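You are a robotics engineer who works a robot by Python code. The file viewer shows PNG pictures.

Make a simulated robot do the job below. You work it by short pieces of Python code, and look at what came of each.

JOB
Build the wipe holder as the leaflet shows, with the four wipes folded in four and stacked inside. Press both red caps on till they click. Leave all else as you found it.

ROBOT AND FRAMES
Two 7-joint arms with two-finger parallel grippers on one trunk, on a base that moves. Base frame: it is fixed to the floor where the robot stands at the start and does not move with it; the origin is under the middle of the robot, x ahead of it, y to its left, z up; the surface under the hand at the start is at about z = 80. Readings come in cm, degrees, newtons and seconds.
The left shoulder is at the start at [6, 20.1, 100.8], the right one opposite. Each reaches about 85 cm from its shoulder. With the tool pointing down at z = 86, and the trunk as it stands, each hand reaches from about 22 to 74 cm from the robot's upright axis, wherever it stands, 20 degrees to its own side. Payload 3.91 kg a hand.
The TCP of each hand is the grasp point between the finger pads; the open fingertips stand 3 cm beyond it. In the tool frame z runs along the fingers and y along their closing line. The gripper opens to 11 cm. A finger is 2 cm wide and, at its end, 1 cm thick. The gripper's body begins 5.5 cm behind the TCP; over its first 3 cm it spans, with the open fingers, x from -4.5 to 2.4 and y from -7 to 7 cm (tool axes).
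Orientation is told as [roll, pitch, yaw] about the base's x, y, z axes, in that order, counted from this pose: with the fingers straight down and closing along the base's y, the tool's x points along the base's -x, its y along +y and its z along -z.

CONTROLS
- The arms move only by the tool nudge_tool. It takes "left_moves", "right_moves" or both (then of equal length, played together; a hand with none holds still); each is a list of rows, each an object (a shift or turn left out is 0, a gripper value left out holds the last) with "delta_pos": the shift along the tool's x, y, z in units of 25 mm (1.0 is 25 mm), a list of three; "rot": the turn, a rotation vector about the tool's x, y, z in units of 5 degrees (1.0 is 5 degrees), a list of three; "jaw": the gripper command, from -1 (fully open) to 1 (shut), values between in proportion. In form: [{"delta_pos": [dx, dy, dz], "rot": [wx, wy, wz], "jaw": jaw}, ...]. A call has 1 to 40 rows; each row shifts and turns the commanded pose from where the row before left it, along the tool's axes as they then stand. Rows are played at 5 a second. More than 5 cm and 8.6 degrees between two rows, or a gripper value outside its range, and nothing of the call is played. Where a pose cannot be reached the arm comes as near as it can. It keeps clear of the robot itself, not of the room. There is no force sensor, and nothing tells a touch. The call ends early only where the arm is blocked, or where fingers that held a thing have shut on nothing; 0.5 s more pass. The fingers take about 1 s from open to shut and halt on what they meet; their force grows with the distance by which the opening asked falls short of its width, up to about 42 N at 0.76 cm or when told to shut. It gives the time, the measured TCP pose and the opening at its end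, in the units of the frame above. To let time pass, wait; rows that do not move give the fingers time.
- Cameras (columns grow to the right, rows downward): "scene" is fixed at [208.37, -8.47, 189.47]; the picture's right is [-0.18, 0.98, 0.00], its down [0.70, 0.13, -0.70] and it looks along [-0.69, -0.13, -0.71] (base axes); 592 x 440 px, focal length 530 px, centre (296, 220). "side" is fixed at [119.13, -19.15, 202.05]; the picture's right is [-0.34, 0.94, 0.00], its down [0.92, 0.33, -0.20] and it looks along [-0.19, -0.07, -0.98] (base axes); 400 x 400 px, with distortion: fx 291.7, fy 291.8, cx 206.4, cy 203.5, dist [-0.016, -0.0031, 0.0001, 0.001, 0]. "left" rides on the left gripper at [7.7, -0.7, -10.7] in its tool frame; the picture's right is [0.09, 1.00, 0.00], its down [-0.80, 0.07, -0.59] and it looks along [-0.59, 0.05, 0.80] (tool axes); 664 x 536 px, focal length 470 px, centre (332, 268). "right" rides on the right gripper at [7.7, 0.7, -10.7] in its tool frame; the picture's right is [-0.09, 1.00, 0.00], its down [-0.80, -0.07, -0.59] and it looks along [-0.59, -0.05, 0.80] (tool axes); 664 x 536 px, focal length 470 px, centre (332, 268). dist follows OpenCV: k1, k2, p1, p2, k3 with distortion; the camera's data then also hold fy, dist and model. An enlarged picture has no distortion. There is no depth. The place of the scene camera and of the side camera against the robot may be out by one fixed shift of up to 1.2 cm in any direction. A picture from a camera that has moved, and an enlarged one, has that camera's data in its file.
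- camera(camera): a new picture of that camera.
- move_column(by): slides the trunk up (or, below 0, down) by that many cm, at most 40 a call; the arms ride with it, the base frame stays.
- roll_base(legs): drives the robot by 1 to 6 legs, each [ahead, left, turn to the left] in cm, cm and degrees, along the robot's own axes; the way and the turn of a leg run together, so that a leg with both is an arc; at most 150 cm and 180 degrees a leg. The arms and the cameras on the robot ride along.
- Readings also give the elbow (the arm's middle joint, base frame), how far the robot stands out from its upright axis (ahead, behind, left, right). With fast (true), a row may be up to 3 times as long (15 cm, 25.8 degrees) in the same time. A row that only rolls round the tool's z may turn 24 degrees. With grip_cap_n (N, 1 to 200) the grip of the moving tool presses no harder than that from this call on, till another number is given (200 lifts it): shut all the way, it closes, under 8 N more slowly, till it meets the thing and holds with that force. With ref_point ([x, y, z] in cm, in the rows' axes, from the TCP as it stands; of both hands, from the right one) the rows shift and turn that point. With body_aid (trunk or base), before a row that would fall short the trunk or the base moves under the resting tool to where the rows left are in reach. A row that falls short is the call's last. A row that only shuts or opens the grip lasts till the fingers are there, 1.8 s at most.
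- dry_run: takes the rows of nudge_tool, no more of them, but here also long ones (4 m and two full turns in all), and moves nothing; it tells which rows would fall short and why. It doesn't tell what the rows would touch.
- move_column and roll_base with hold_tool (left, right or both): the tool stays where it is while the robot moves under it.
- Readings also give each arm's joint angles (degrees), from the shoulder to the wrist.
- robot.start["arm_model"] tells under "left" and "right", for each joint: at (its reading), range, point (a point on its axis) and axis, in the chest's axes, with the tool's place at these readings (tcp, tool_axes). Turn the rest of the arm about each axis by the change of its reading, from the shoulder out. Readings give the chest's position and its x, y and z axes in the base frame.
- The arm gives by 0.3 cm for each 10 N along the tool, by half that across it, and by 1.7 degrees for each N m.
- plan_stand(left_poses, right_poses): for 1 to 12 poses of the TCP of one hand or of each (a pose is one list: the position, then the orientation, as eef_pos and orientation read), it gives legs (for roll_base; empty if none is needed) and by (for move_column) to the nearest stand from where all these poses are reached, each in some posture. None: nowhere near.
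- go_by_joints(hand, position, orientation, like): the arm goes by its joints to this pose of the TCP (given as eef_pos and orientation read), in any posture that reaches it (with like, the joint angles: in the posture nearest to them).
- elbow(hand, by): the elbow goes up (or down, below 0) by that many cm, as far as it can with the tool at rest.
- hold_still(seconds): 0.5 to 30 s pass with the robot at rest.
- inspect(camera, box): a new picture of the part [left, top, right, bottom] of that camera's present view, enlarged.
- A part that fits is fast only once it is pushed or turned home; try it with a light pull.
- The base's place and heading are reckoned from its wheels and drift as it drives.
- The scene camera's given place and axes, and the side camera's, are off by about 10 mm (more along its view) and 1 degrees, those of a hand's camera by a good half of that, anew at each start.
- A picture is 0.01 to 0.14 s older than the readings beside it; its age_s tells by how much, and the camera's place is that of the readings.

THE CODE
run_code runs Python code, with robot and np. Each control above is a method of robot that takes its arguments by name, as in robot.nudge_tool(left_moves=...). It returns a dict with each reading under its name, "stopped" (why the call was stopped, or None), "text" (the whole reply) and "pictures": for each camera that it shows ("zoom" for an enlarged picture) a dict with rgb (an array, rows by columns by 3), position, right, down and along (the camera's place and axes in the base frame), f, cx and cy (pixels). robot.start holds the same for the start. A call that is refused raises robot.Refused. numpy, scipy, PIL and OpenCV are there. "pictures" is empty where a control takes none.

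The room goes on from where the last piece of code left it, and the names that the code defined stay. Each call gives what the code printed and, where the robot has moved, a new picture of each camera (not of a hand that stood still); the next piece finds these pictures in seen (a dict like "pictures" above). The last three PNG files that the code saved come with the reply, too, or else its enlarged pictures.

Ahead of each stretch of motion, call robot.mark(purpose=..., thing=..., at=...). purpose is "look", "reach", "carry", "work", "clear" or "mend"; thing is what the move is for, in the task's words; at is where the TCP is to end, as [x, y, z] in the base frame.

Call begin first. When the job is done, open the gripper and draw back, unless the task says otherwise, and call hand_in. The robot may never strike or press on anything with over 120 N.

Request:
begin()

```text
The code runs in /workdir/runs/start0.
time_s: 0.0
left_eef_pos: [44.49, 2.29, 97.29]
left_orientation: [0.0, 0.1, 0.0]
left_finger_gap: 11.0
left_joint angles: [-34.8, 34.4, -6.2, 91.1, -15.3, 65.6, 37.1]
left_elbow: [21.7, 19.5, 130.8]
right_eef_pos: [36.12, -36.53, 101.85]
right_orientation: [0.1, 0.1, -0.2]
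right_finger_gap: 11.0
right_joint angles: [23.1, 1.4, 8.4, 103.2, -20.6, 71.3, -8.5]
right_elbow: [6.8, -32.0, 132.5]
trunk travel left (down, up): [-45.2, 13.8]
robot x, y, heading: [0.17, -0.06, -0.0]
stands out: [50.0, 29.0, 30.0, 44.0]
chest position: [0.15, -0.08, 100.82]
chest axes: [[1.0, 0.0, -0.0015], [0.0, 1.0, 0.0008], [0.0015, -0.0008, 1.0]]
at 0 s; pictures: scene, right, left, side
```

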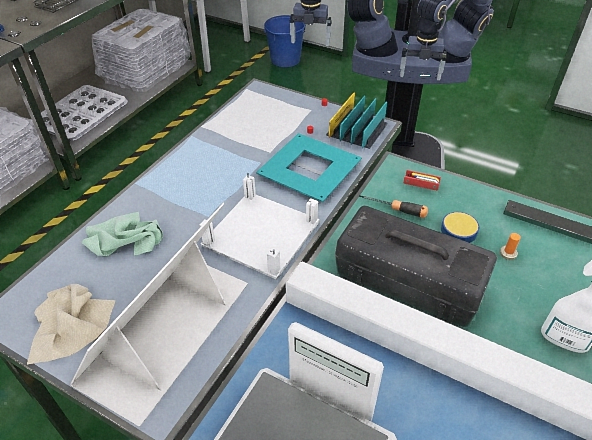

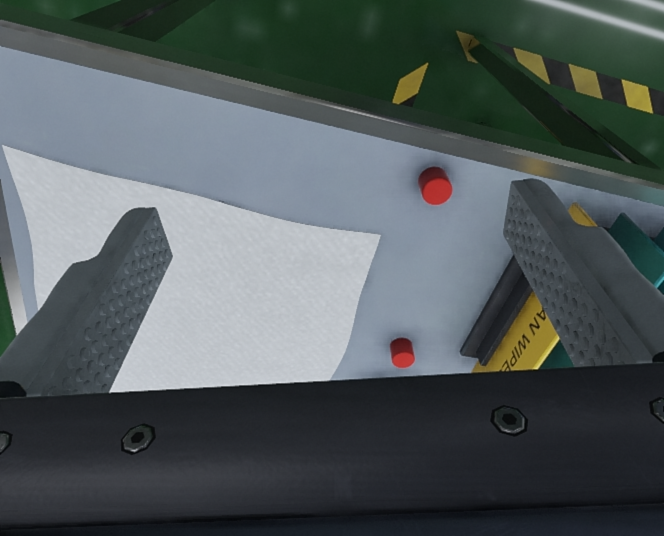

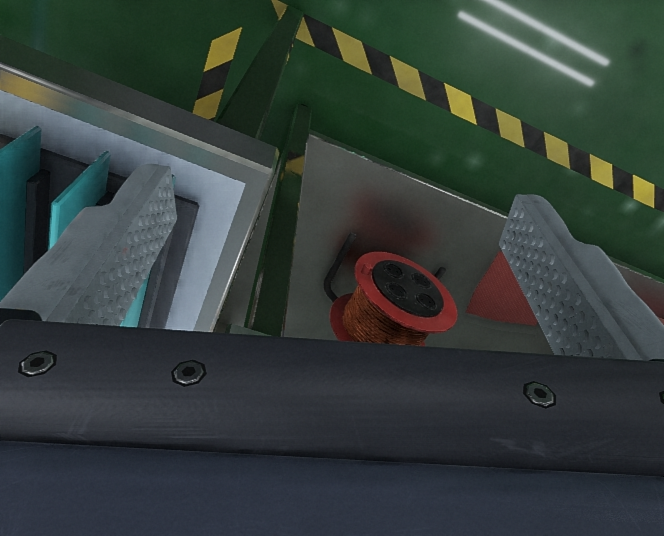

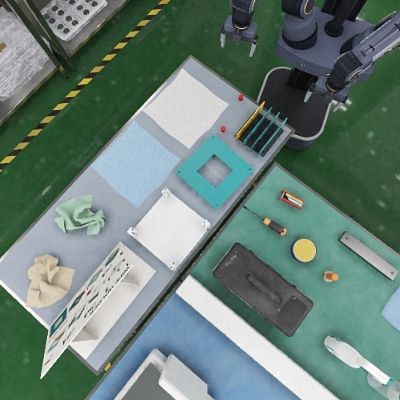

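```python
from PIL import Image
import cv2
print(robot.start.keys())
print(robot.start['arm_model'])
def save(name,rgb): Image.fromarray(rgb).save(name)
r=robot.inspect(camera='side',box=[30,230,150,390]); z=r['pictures']['zoom']; save('a.png',z['rgb']); print(z['rgb'].shape, {k:v for k,v in z.items() if k!='rgb'})
r=robot.inspect(camera='side',box=[115,170,225,280]); save('b.png',r['pictures']['zoom']['rgb'])
r=robot.inspect(camera='side',box=[170,80,300,210]); save('c.png',r['pictures']['zoom']['rgb'])
```

```text
dict_keys(['stopped', 'text', 'time_s', 'left_eef_pos', 'left_orientation', 'left_finger_gap', 'left_joint angles', 'left_elbow', 'right_eef_pos', 'right_orientation', 'right_finger_gap', 'right_joint angles', 'right_elbow', 'trunk travel left (down, up)', 'robot x, y, heading', 'stands out', 'chest position', 'chest axes', 'pictures', 'arm_model'])
{'left': {'at': [-34.76, 34.36, -6.16, 91.09, -15.32, 65.55, 37.06], 'range': [[-129.0, 129.0], [-84.0, 118.0], [-147.0, 147.0], [2.0, 152.0], [-164.0, 164.0], [-115.0, 115.0], [-172.0, 172.0]], 'point': [[5.87, 14.69, -15.1], [5.85, 20.22, 0.02], [10.54, 20.03, 9.0], [21.48, 19.59, 29.98], [28.74, 14.11, 25.87], [44.16, 2.46, 17.12], [44.17, 2.46, 10.12]], 'axis': [[-0.0014, 0.3436, 0.9391], [0.5706, 0.7715, -0.2815], [-0.4623, 0.0185, -0.8865], [0.4945, 0.8353, -0.2404], [-0.7271, 0.549, 0.4121], [0.6027, 0.798, 0.0003], [-0.0017, 0.0009, 1.0]], 'slides': [False, False, False, False, False, False, False], 'tcp': [44.2, 2.45, -3.38], 'tool_axes': [[-1.0, 0.0001, -0.0017], [0.0001, 1.0, -0.0009], [0.0017, -0.0009, -1.0]]}, 'right': {'at': [23.05, 1.42, 8.4, 103.23, -20.64, 71.34, -8.51], 'range': [[-129.0, 129.0], [-84.0, 118.0], [-147.0, 147.0], [2.0, 152.0], [-164.0, 164.0], [-115.0, 115.0], [-172.0, 172.0]], 'point':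 [[5.87, -14.55, -15.08], [5.85, -20.06, 0.05], [6.07, -23.62, 9.54], [6.57, -31.93, 31.69], [15.93, -33.36, 28.5], [35.8, -36.39, 21.72], [35.81, -36.38, 14.72]], 'axis': [[0.0014, 0.3422, -0.9397], [0.3911, 0.8646, 0.3154], [0.0215, -0.3512, 0.9361], [0.2525, 0.9078, 0.3348], [0.9368, -0.1428, -0.3195], [0.151, 0.9885, 0.0009], [0.0006, 0.0008, -1.0]], 'slides': [False, False, False, False, False, False, False], 'tcp': [35.82, -36.37, 1.22], 'tool_axes': [[-1.0, 0.0031, -0.0006], [0.0031, 1.0, 0.0008], [0.0006, 0.0008, -1.0]]}}
(400, 400, 3) {'position': array([119.13, -19.15, 202.05]), 'right': array([-0.3409,  0.9401,  0.    ]), 'down': array([ 0.9211,  0.3341, -0.1999]), 'along': array([-0.1879, -0.0682, -0.9798]), 'f': 716.1, 'cx': 489.6, 'cy': -65.2, 'age_s': 0.065}
at 0 s; pictures: a.png, b.png, c.png
```

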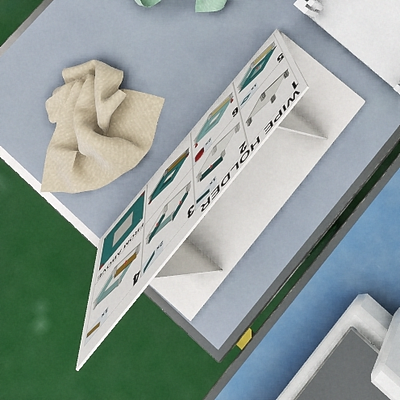

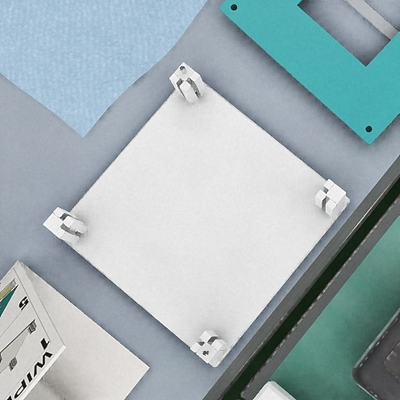

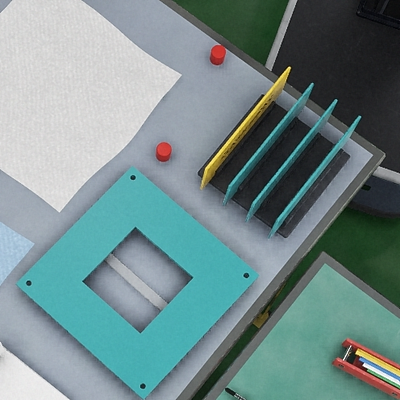

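```python
def unproj(p,u,v):
    d=np.array(p['along'])+np.array(p['right'])*(u-p['cx'])/p['f']+np.array(p['down'])*(v-p['cy'])/p['f']
    return np.array(p['position']),d/np.linalg.norm(d)
def onz(p,u,v,z):
    o,d=unproj(p,u,v); return o+d*(z-o[2])/d[2]
def proj(p,P):
    P=np.asarray(P,float); q=P-np.array(p['position'])
    w=q@np.array(p['along']); return np.stack([p['cx']+p['f']*(q@np.array(p['right']))/w, p['cy']+p['f']*(q@np.array(p['down']))/w],-1)
def mosaic(cam,box,t=66,S=6):
    # returns picture dict with virtual pinhole
    base=robot.start['pictures'][cam]
    W,H=base['rgb'].shape[1],base['rgb'].shape[0]
    ts=[]
    tw=t; th=t*H/W
    xs=np.arange(box[0],box[2],tw*0.9); ys=np.arange(box[1],box[3],th*0.9)
    for y in ys:
        for x in xs:
            x=min(x,W-tw); y=min(y,H-th)
            ts.append(robot.inspect(camera=cam,box=[int(x),int(y),int(x+tw),int(y+th)])['pictures']['zoom'])
    p0=ts[0]; f=base['f']*S
    out=dict(position=p0['position'],right=p0['right'],down=p0['down'],along=p0['along'],f=f,cx=(base['cx']-box[0])*S,cy=(base['cy']-box[1])*S)
    w,h=int((box[2]-box[0])*S),int((box[3]-box[1])*S)
    acc=np.zeros((h,w,3),np.float32); ws=np.zeros((h,w),np.float32)
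    for p in ts:
        s=f/p['f']
        M=np.array([[s,0,out['cx']-s*p['cx']+0.5*s-0.5],[0,s,out['cy']-s*p['cy']+0.5*s-0.5]])
        hh,ww=p['rgb'].shape[:2]
        wt=np.minimum.outer(np.minimum(np.arange(hh)+1,hh-np.arange(hh)),np.minimum(np.arange(ww)+1,ww-np.arange(ww))).astype(np.float32)
        im=cv2.warpAffine(p['rgb'].astype(np.float32),M,(w,h),flags=cv2.INTER_CUBIC,borderMode=cv2.BORDER_REPLICATE); wt=cv2.warpAffine(wt,M,(w,h))
        acc+=im*wt[...,None]; ws+=wt
    out['rgb']=np.clip(acc/np.maximum(ws,1e-6)[...,None],0,255).astype(np.uint8)
    return out
print({k:v for k,v in robot.start['pictures']['side'].items() if k!='rgb'})
ms=mosaic('side',[30,230,150,390])
save('a.png',ms['rgb'])
```

```text
{'position': array([119.13, -19.15, 202.05]), 'right': array([-0.3409,  0.9401,  0.    ]), 'down': array([ 0.9211,  0.3341, -0.1999]), 'along': array([-0.1879, -0.0682, -0.9798]), 'f': 291.7, 'cx': 206.4, 'cy': 203.5, 'fy': 291.8, 'dist': array([-0.016 , -0.0031,  0.0001,  0.001 ,  0.    ]), 'model': 'radial', 'age_s': 0.065}
at 0 s; pictures: a.png
```

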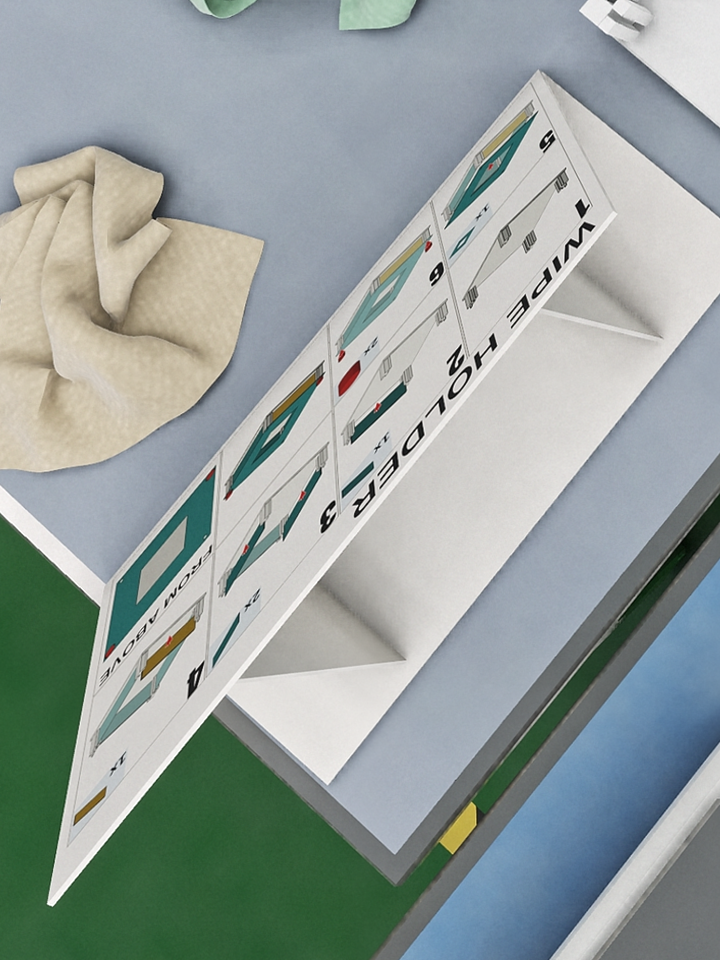

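```python
src=np.float32([[611,211],[48,903],[106,583],[539,70]])
W,H=1600,900
M=cv2.getPerspectiveTransform(src,np.float32([[0,0],[W,0],[W,H],[0,H]]))
im=cv2.warpPerspective(ms['rgb'],M,(W,H),flags=cv2.INTER_CUBIC)
save('a.png',im)
```

```text
at 0 s; pictures: a.png
```

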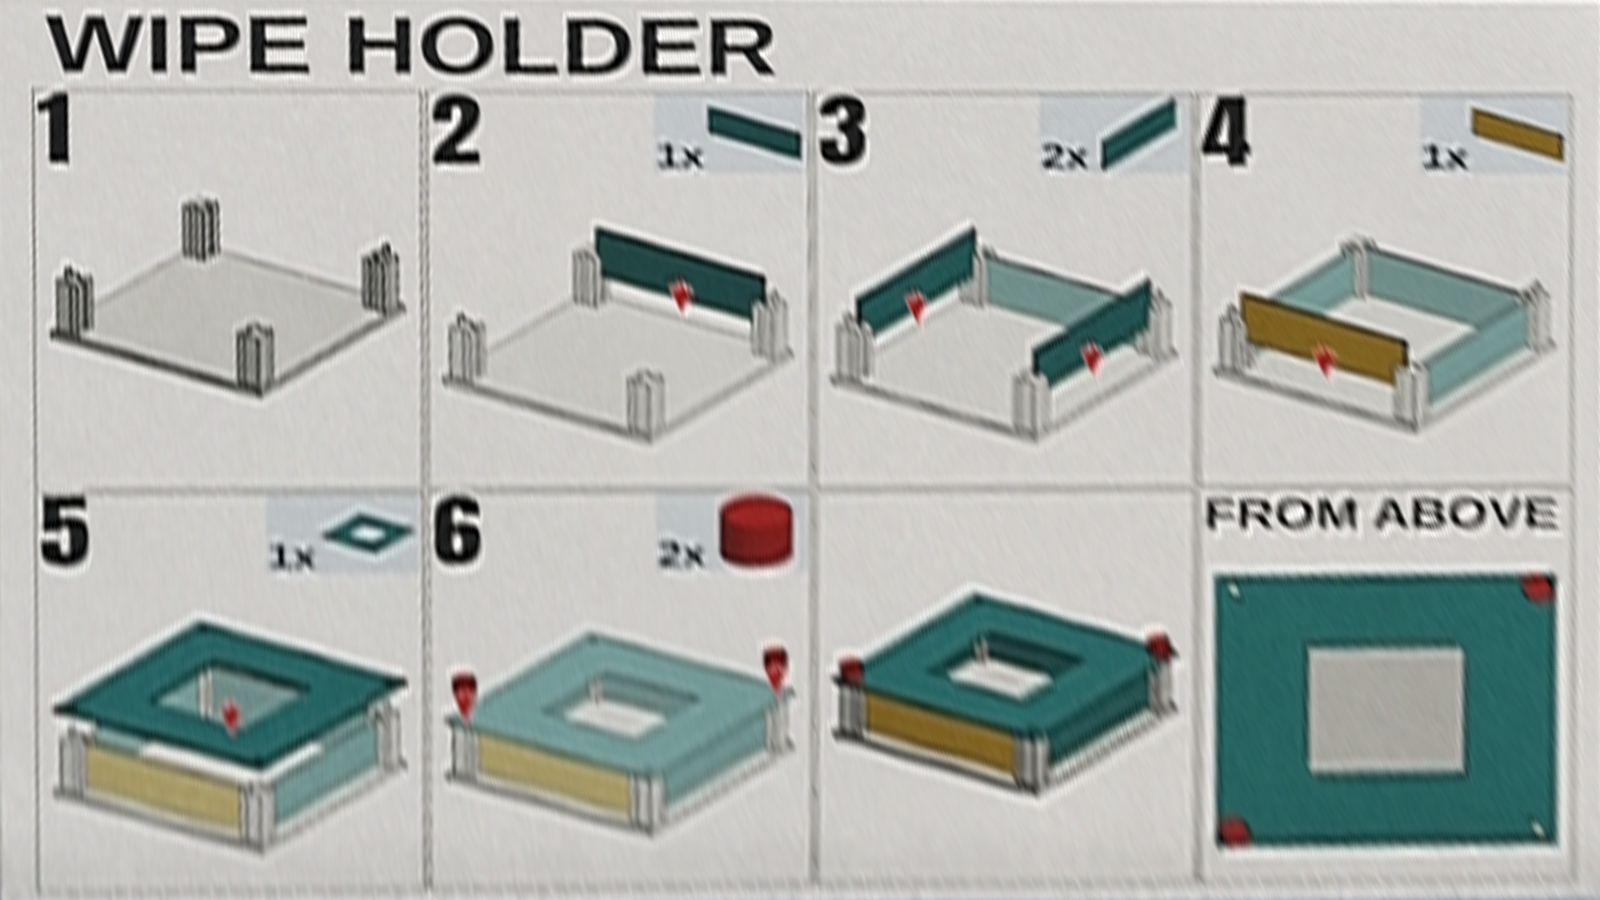

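```python
S0=mosaic('side',[0,45,305,385])
C0=mosaic('scene',[0,70,410,440],t=98)
save('a.png',cv2.resize(S0['rgb'],None,fx=0.75,fy=0.75,interpolation=cv2.INTER_AREA))
save('b.png',cv2.resize(C0['rgb'],None,fx=0.65,fy=0.65,interpolation=cv2.INTER_AREA))
```

```text
at 0 s; pictures: a.png, b.png
```

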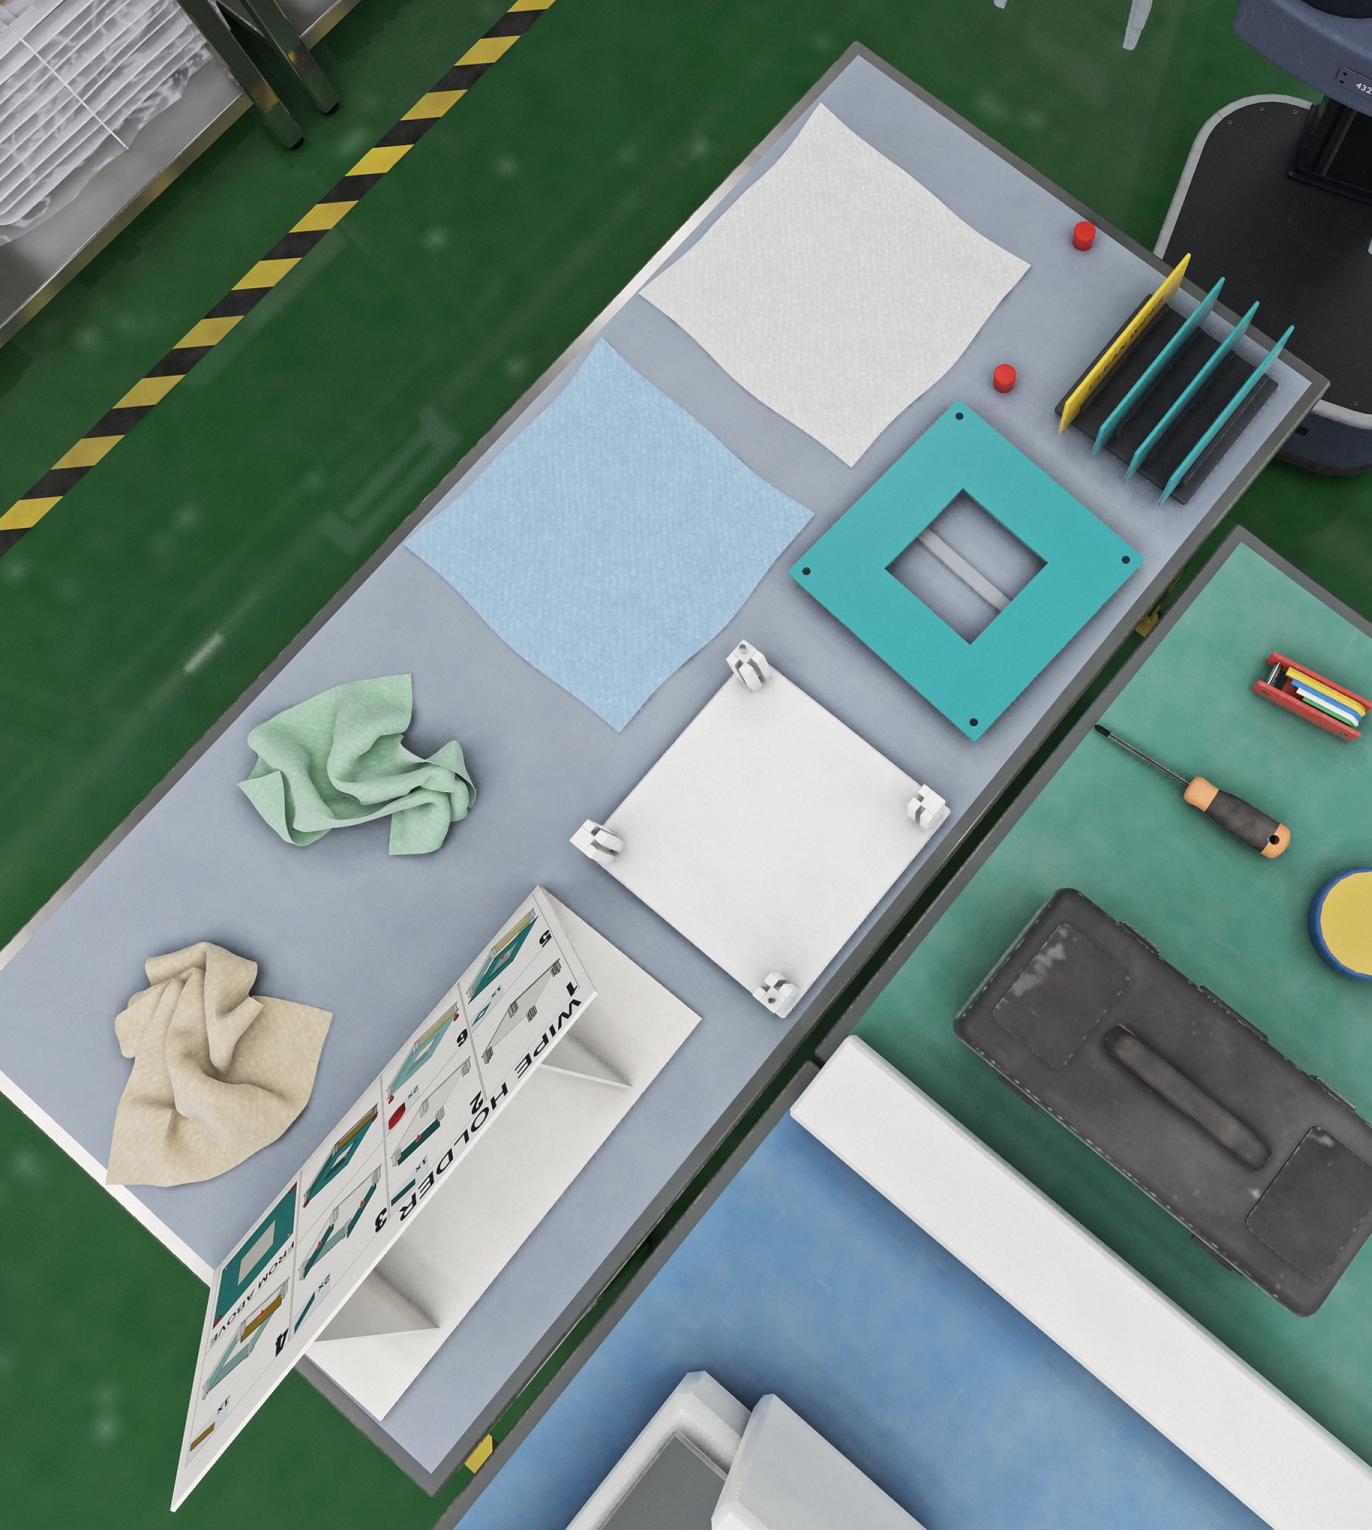

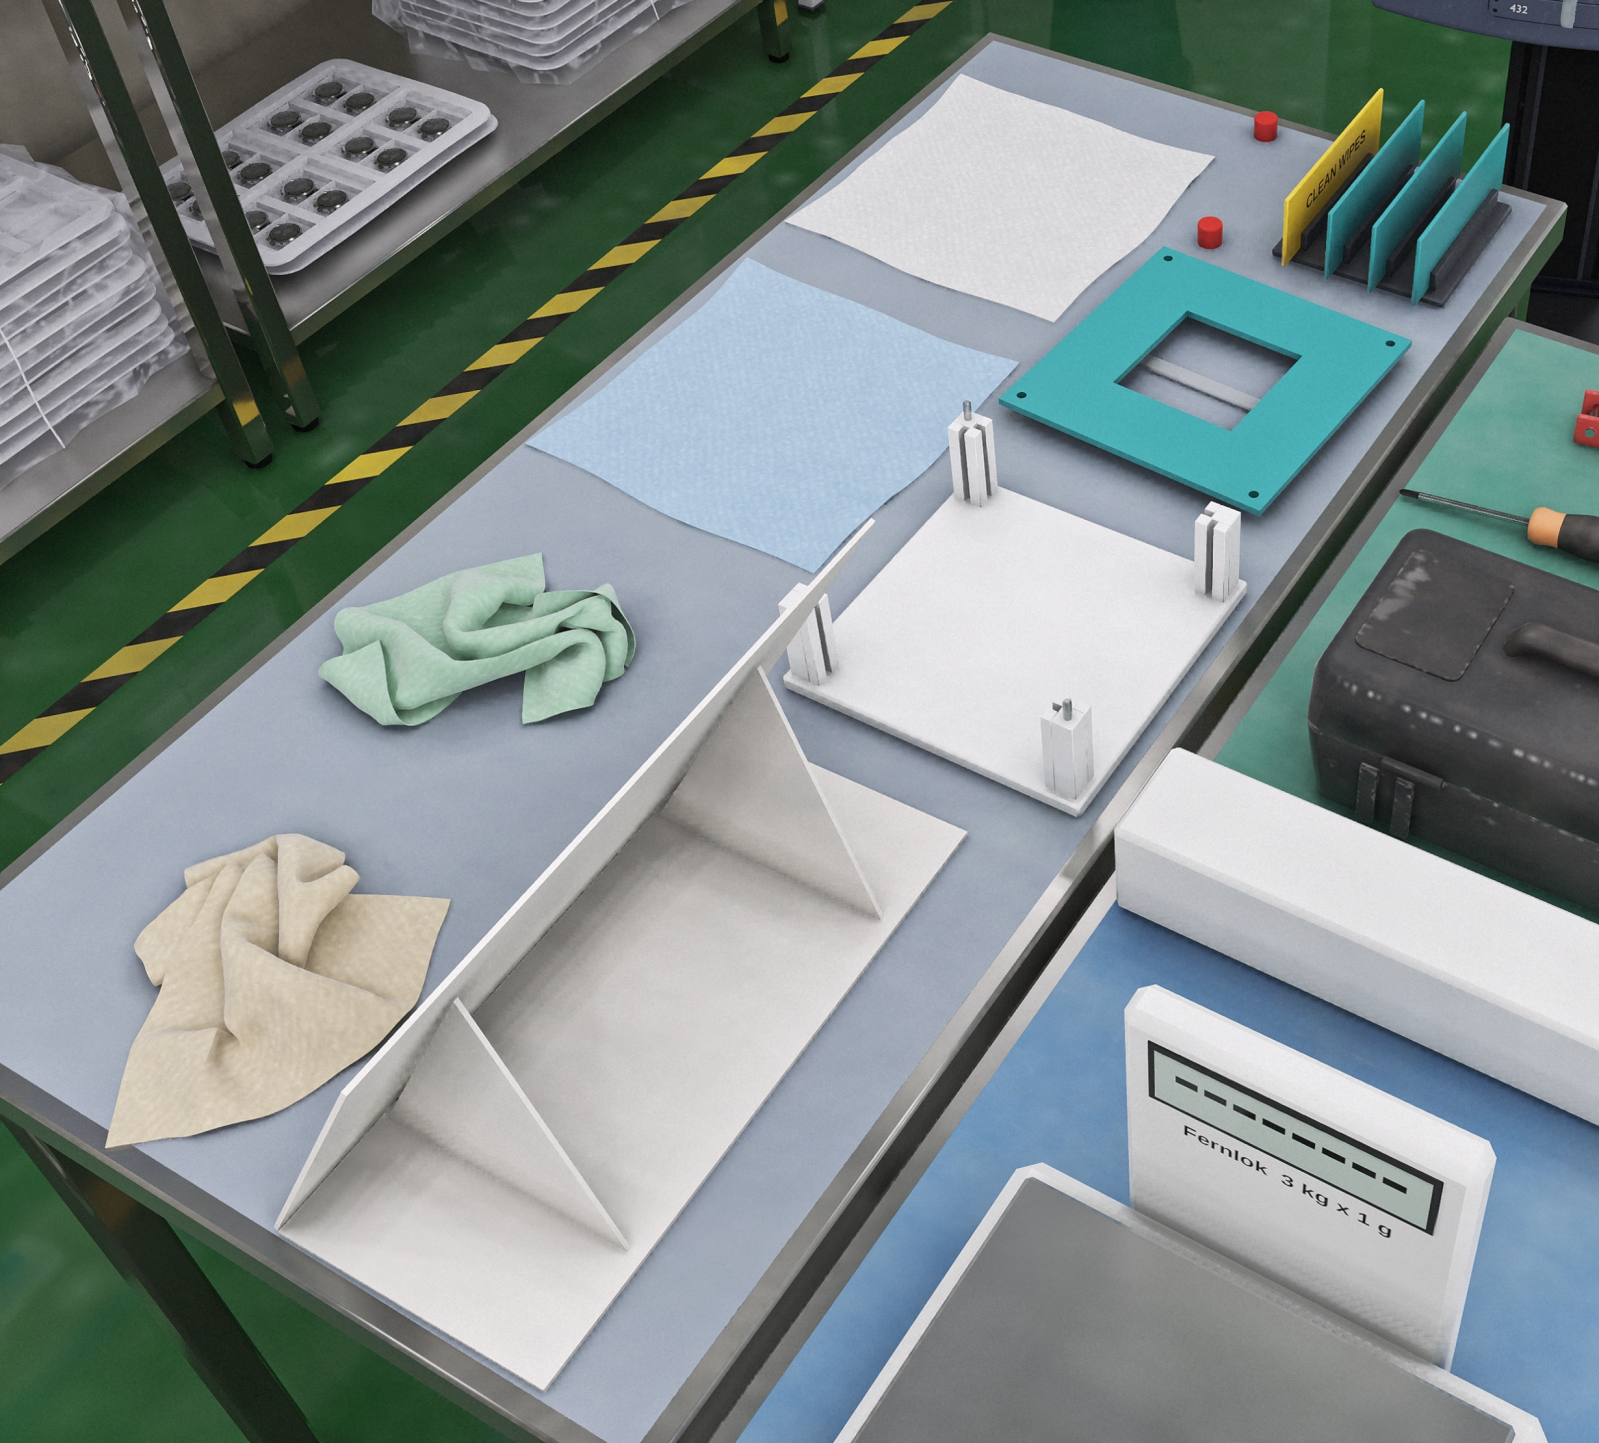

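```python
def tri(obs):
    A=np.zeros((3,3)); b=np.zeros(3); R=[]
    for p,u,v in obs:
        o,d=unproj(p,u,v); Mx=np.eye(3)-np.outer(d,d); A+=Mx; b+=Mx@o; R.append((o,Mx))
    X=np.linalg.solve(A,b)
    return X, max(np.linalg.norm(Mx@(X-o)) for o,Mx in R)
np.set_printoptions(precision=2,suppress=True,linewidth=160)
F={'tab_nr':((856,41),(990,33)),'tab_nl':((1329,381),(1566,204)),
'w1':((821,103),(960,74)),'w2':((1030,265),(1214,157)),'w3':((851,466),(1054,321)),'w4':((639,293),(786,223)),
'b1':((603,338),(748,258)),'b2':((815,514),(1018,362)),'b3':((620,732),(812,572)),'b4':((404,546),(527,444)),
'h1':((959,416),(1168,258)),'h2':((1126,559),(1390,343)),'h3':((973,722),(1253,494)),'h4':((806,571),(1021,395)),
'g1':((411,674),(542,553)),'g2':((390,854),(523,723)),'e1':((333,1013),(450,899)),'e2':((107,1184),(106,1146)),
'st1':((701,1018),(967,831)),'st2':((383,1419),(543,1388)),'cap1':((1084,229),(1266,117)),'cap2':((1005,372),(1210,223)),
'pin1':((743,647),(967,403)),'pin2':((772,995),(1067,701)),'y1':((1188,255),(1382,90)),'t3':((1292,327),(1507,124)),
'lf':((597,992),(872,521)),'lf2':((173,1508),(343,1092))}
for k,(s,c) in F.items():
    X,e=tri([(S0,s[0]/.75,s[1]/.75),(C0,c[0]/.65,c[1]/.65)])
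    print(k,X,round(e,2))
```

```text
tab_nr [ 32.23 -58.13  83.02] 0.54
tab_nl [51.86 -1.25 83.23] 0.78
w1 [ 40.28 -59.01  83.13] 0.44
w2 [ 50.26 -32.85  83.39] 0.59
w3 [ 76.04 -42.09  83.18] 0.63
w4 [ 66.01 -68.41  82.68] 0.58
b1 [ 71.75 -69.9   82.83] 0.51
b2 [ 81.75 -43.71  83.13] 0.53
b3 [107.59 -53.16  82.74] 0.53
b4 [ 97.97 -79.3   82.78] 0.6
h1 [ 68.54 -33.82  85.23] 0.61
h2 [ 76.62 -14.34  85.22] 0.68
h3 [ 96.01 -22.54  85.04] 0.7
h4 [ 87.81 -42.05  84.93] 0.61
g1 [109.13 -73.54  82.63] 0.62
g2 [125.08 -68.38  82.64] 0.61
e1 [139.66 -67.31  82.39] 0.65
e2 [159.5  -79.66  82.16] 0.64
st1 [128.91 -36.28  82.94] 0.71
st2 [168.42 -49.29  82.31] 0.62
cap1 [ 45.88 -28.85  85.3 ] 0.65
cap2 [ 62.68 -31.21  85.02] 0.61
pin1 [ 98.04 -43.26  92.43] 0.54
pin2 [124.49 -30.24  91.95] 0.63
y1 [ 48.61 -18.39  90.93] 0.67
t3 [52.35 -7.22 91.08] 0.65
lf [127.63 -40.15 108.78] 0.43
lf2 [167.1  -53.28 108.42] 0.48
at 0 s; pictures: none, as the robot has not moved
```

```python
S1=mosaic('side',[205,0,400,160])
C1=mosaic('scene',[270,0,520,190],t=98)
save('a.png',S1['rgb']); save('b.png',C1['rgb'])
r=robot.inspect(camera='scene',box=[0,0,296,220]); C2=r['pictures']['zoom']; save('c.png',cv2.resize(C2['rgb'],None,fx=2,fy=2,interpolation=cv2.INTER_CUBIC))
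```

```text
at 0 s; pictures: a.png, b.png, c.png
```

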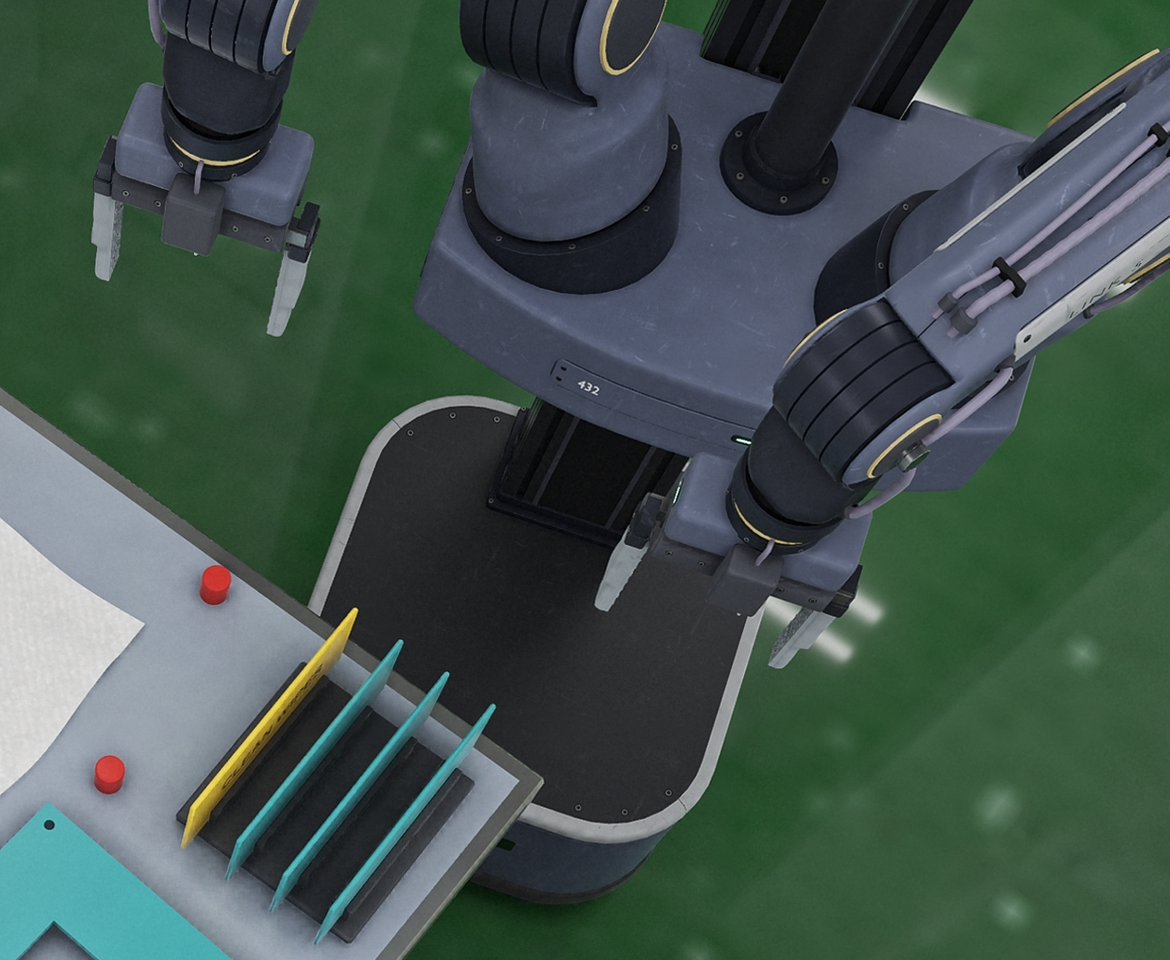

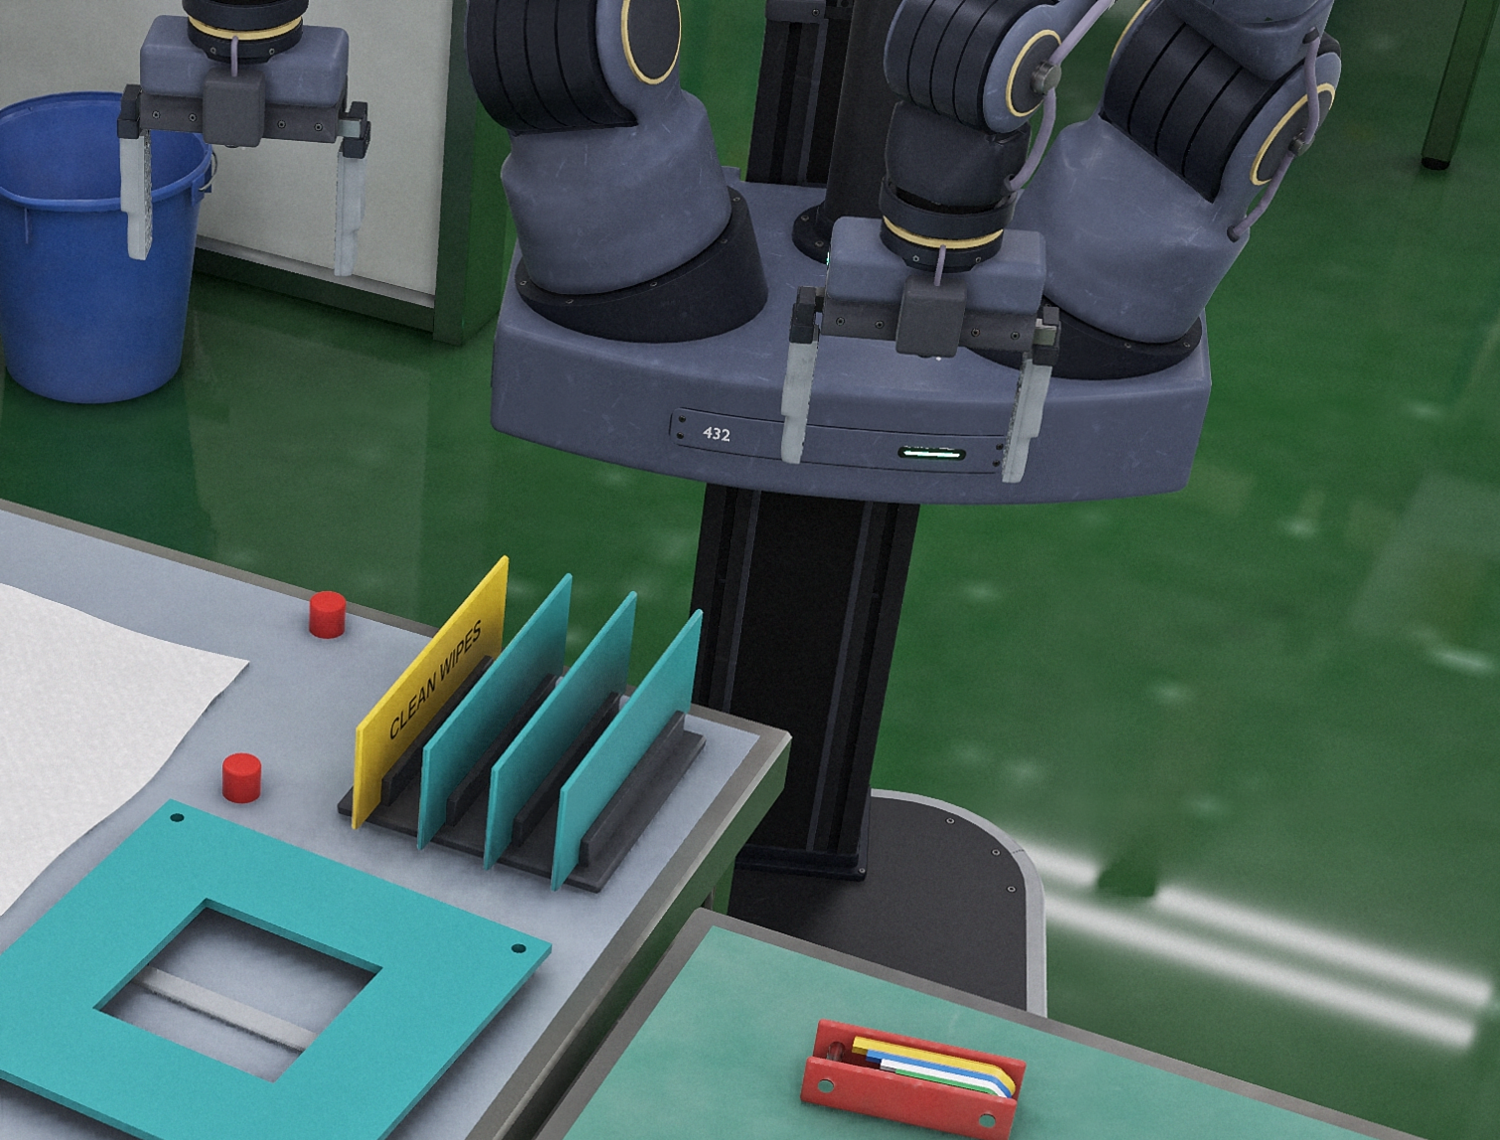

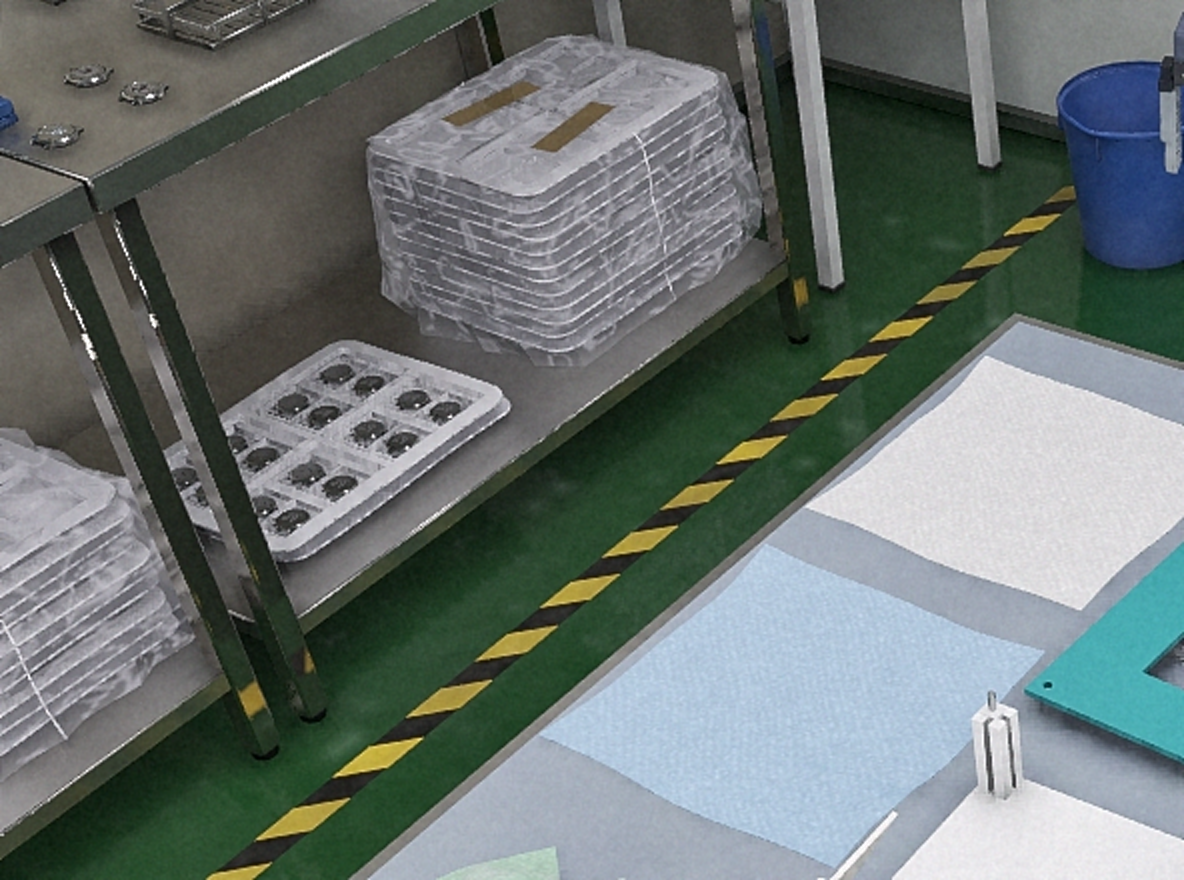

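```python
R0=mosaic('right',[0,0,664,400],t=220,S=2.4)
L0=mosaic('left',[0,0,664,400],t=220,S=2.4)
save('a.png',R0['rgb']); save('b.png',L0['rgb'])
for p in (R0,L0): print({k:v for k,v in p.items() if k!='rgb'})
```

```text
{'position': array([ 28.37, -35.84, 112.6 ]), 'right': array([0.09, 1.  , 0.  ]), 'down': array([ 0.8 , -0.08,  0.59]), 'along': array([ 0.59, -0.05, -0.81]), 'f': 1128.9599999999998, 'cx': 796.8, 'cy': 643.1999999999999}
{'position': array([ 36.82,   1.68, 108.07]), 'right': array([-0.09,  1.  ,  0.  ]), 'down': array([0.8 , 0.07, 0.59]), 'along': array([ 0.59,  0.05, -0.8 ]), 'f': 1128.9599999999998, 'cx': 796.8, 'cy': 643.1999999999999}
at 0 s; pictures: a.png, b.png
```

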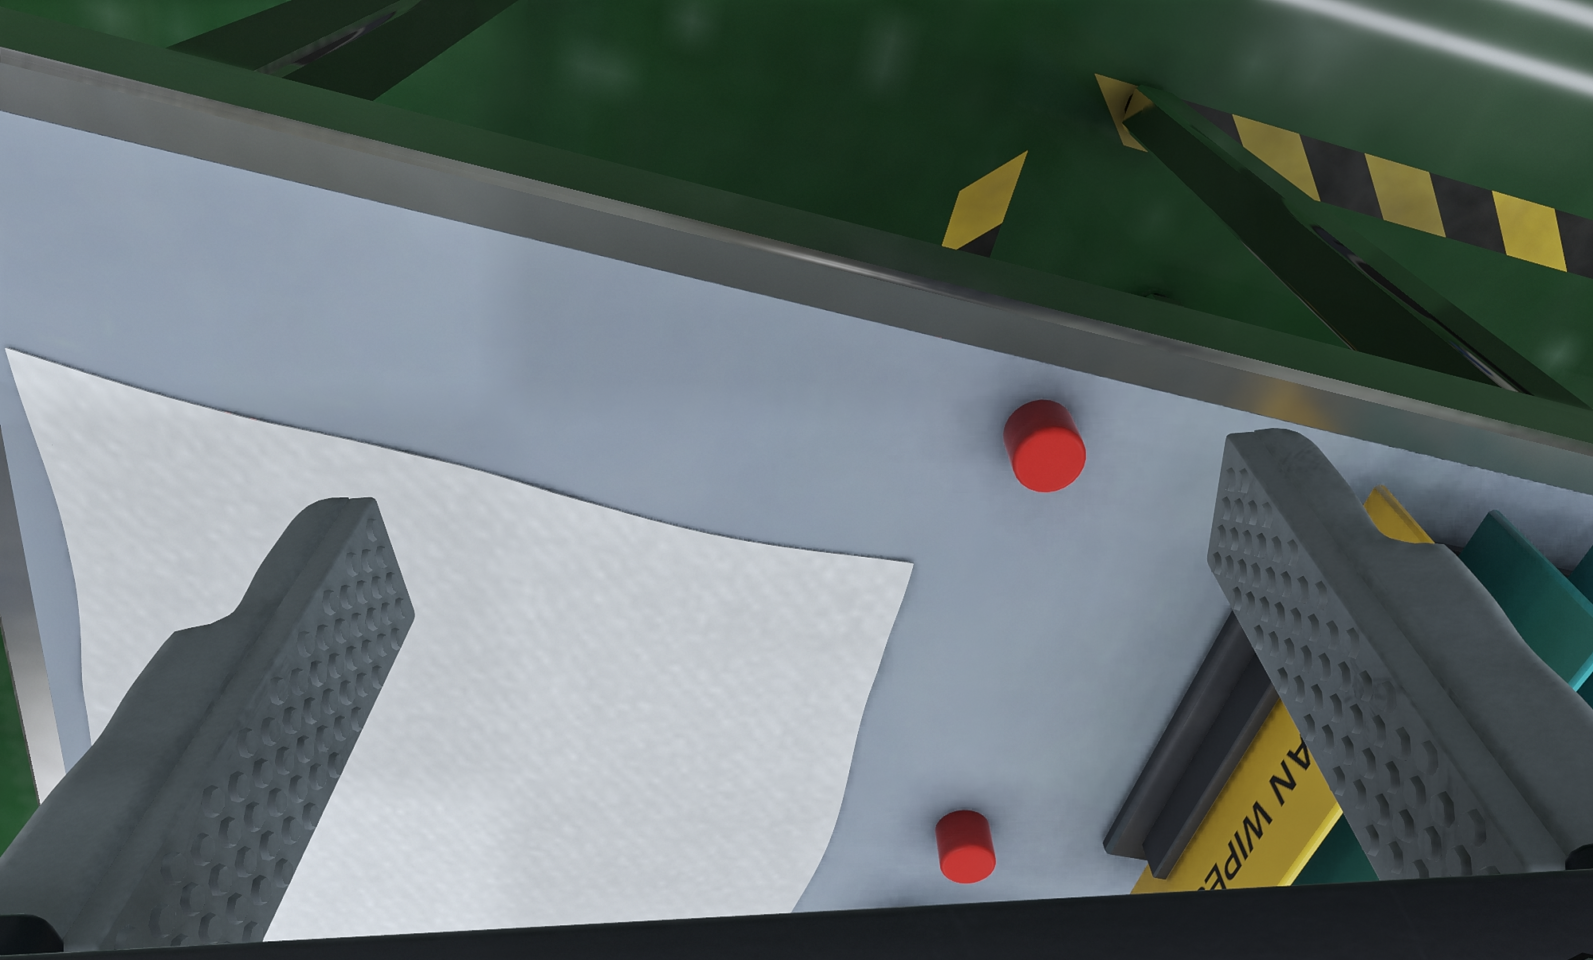

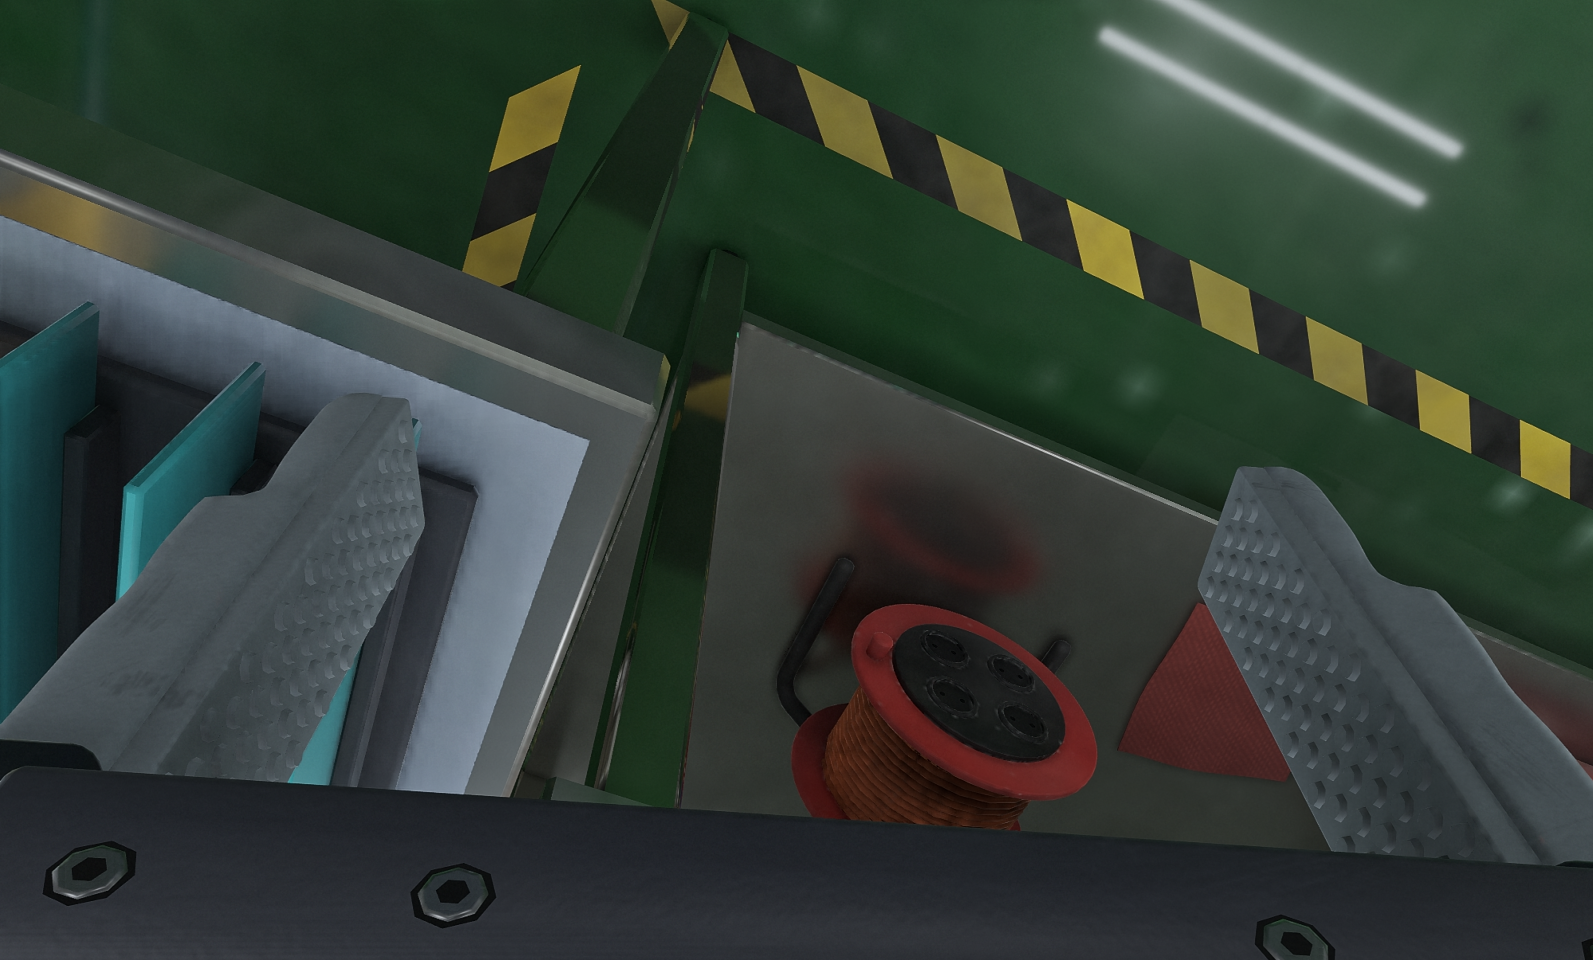

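```python
from scipy.spatial.transform import Rotation as Rot
from scipy.optimize import least_squares
R00=np.diag([-1.,1,-1])
def Rof(rpy): return Rot.from_euler('xyz',rpy,degrees=True).as_matrix()@R00
def rpyof(R): return Rot.from_matrix(R@R00.T).as_euler('xyz',degrees=True)
st0=robot.start
def toolpt(r,h,q): return np.array(r[h+'_eef_pos'])+Rof(r[h+'_orientation'])@np.array(q,float)
def corr(p,c):
    # c: 3 shift (cam axes), 3 rot deg (cam axes)
    B=np.stack([p['right'],p['down'],p['along']],1); u,_,vt=np.linalg.svd(B); B=u@vt
    B2=B@Rot.from_rotvec(np.radians(c[3:6])).as_matrix()
    q=dict(p); q['position']=np.array(p['position'])+B@c[:3]; q['right'],q['down'],q['along']=B2.T
    return q
camof={'S0':('side',S0),'S1':('side',S1),'C0':('scene',C0),'C1':('scene',C1),'R0':('right',R0),'L0':('left',L0)}
obs=[] # (name, pic, u, v)
for k,(s,c) in F.items():
    obs+= [(k,'S0',s[0]/.75,s[1]/.75),(k,'C0',c[0]/.65,c[1]/.65)]
obs+=[('cap1','R0',1049,459),('cap2','R0',968,858),('w1','R0',6,348),('w2','R0',913,563),
('mat','L0',589,441),('mat','S1',520,775),('mat','C1',757,735),
('f1','R0',1028,151),('f1','L0',581,66),('f2','R0',959,191),('f2','L0',510,98),('f3','R0',1493,191),('f3','L0',1067,199),
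('fl1','S0',333/.75,108/.75),('fl1','C0',306/.65,424/.65),('fl2','S0',295/.75,143/.75),('fl2','C0',259/.65,461/.65)]
known={'ra':toolpt(st0,'right',[1,-5.5,3]),'rb':toolpt(st0,'right',[-1,-5.5,3]),'rc':toolpt(st0,'right',[1,5.5,3]),'rd':toolpt(st0,'right',[-1,5.5,3]),
'la':toolpt(st0,'left',[1,-5.5,3]),'lb':toolpt(st0,'left',[-1,-5.5,3]),'lc':toolpt(st0,'left',[1,5.5,3]),'ld':toolpt(st0,'left',[-1,5.5,3])}
obs+=[('ra','R0',375,498),('rb','R0',414,615),('rc','R0',1227,435),('rd','R0',1208,563),('la','L0',409,400),('lb','L0',425,525),('lc','L0',1239,467),('ld','L0',1199,585),
('rb','S1',109,280),('rd','S1',268,333),('lb','S1',607,611),('ld','S1',769,665),('rb','C1',146,259),('rd','C1',335,274),('lb','C1',799,462),('ld','C1',1003,481)]
for k in known:
    for o in obs:
        if o[0]==k: print(o, proj(camof[o[1]][1],known[k]))
```

```text
('ra', 'R0', 375, 498) [388.7  474.23]
('rb', 'R0', 414, 615) [430.01 595.47]
('rb', 'S1', 109, 280) [104.1  293.69]
('rb', 'C1', 146, 259) [125.27 296.89]
('rc', 'R0', 1227, 435) [1208.47  407.48]
('rd', 'R0', 1208, 563) [1190.52  538.07]
('rd', 'S1', 268, 333) [258.8  342.85]
('rd', 'C1', 335, 274) [310.14 313.51]
('la', 'L0', 409, 400) [380.15 400.  ]
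('lb', 'L0', 425, 525) [398.89 531.3 ]
('lb', 'S1', 607, 611) [601.35 615.09]
('lb', 'C1', 799, 462) [772.79 503.32]
('lc', 'L0', 1239, 467) [1201.79  465.17]
('ld', 'L0', 1199, 585) [1160.9   587.28]
('ld', 'S1', 769, 665) [759.05 665.92]
('ld', 'C1', 1003, 481) [970.71 522.27]
at 0 s; pictures: none, as the robot has not moved
```

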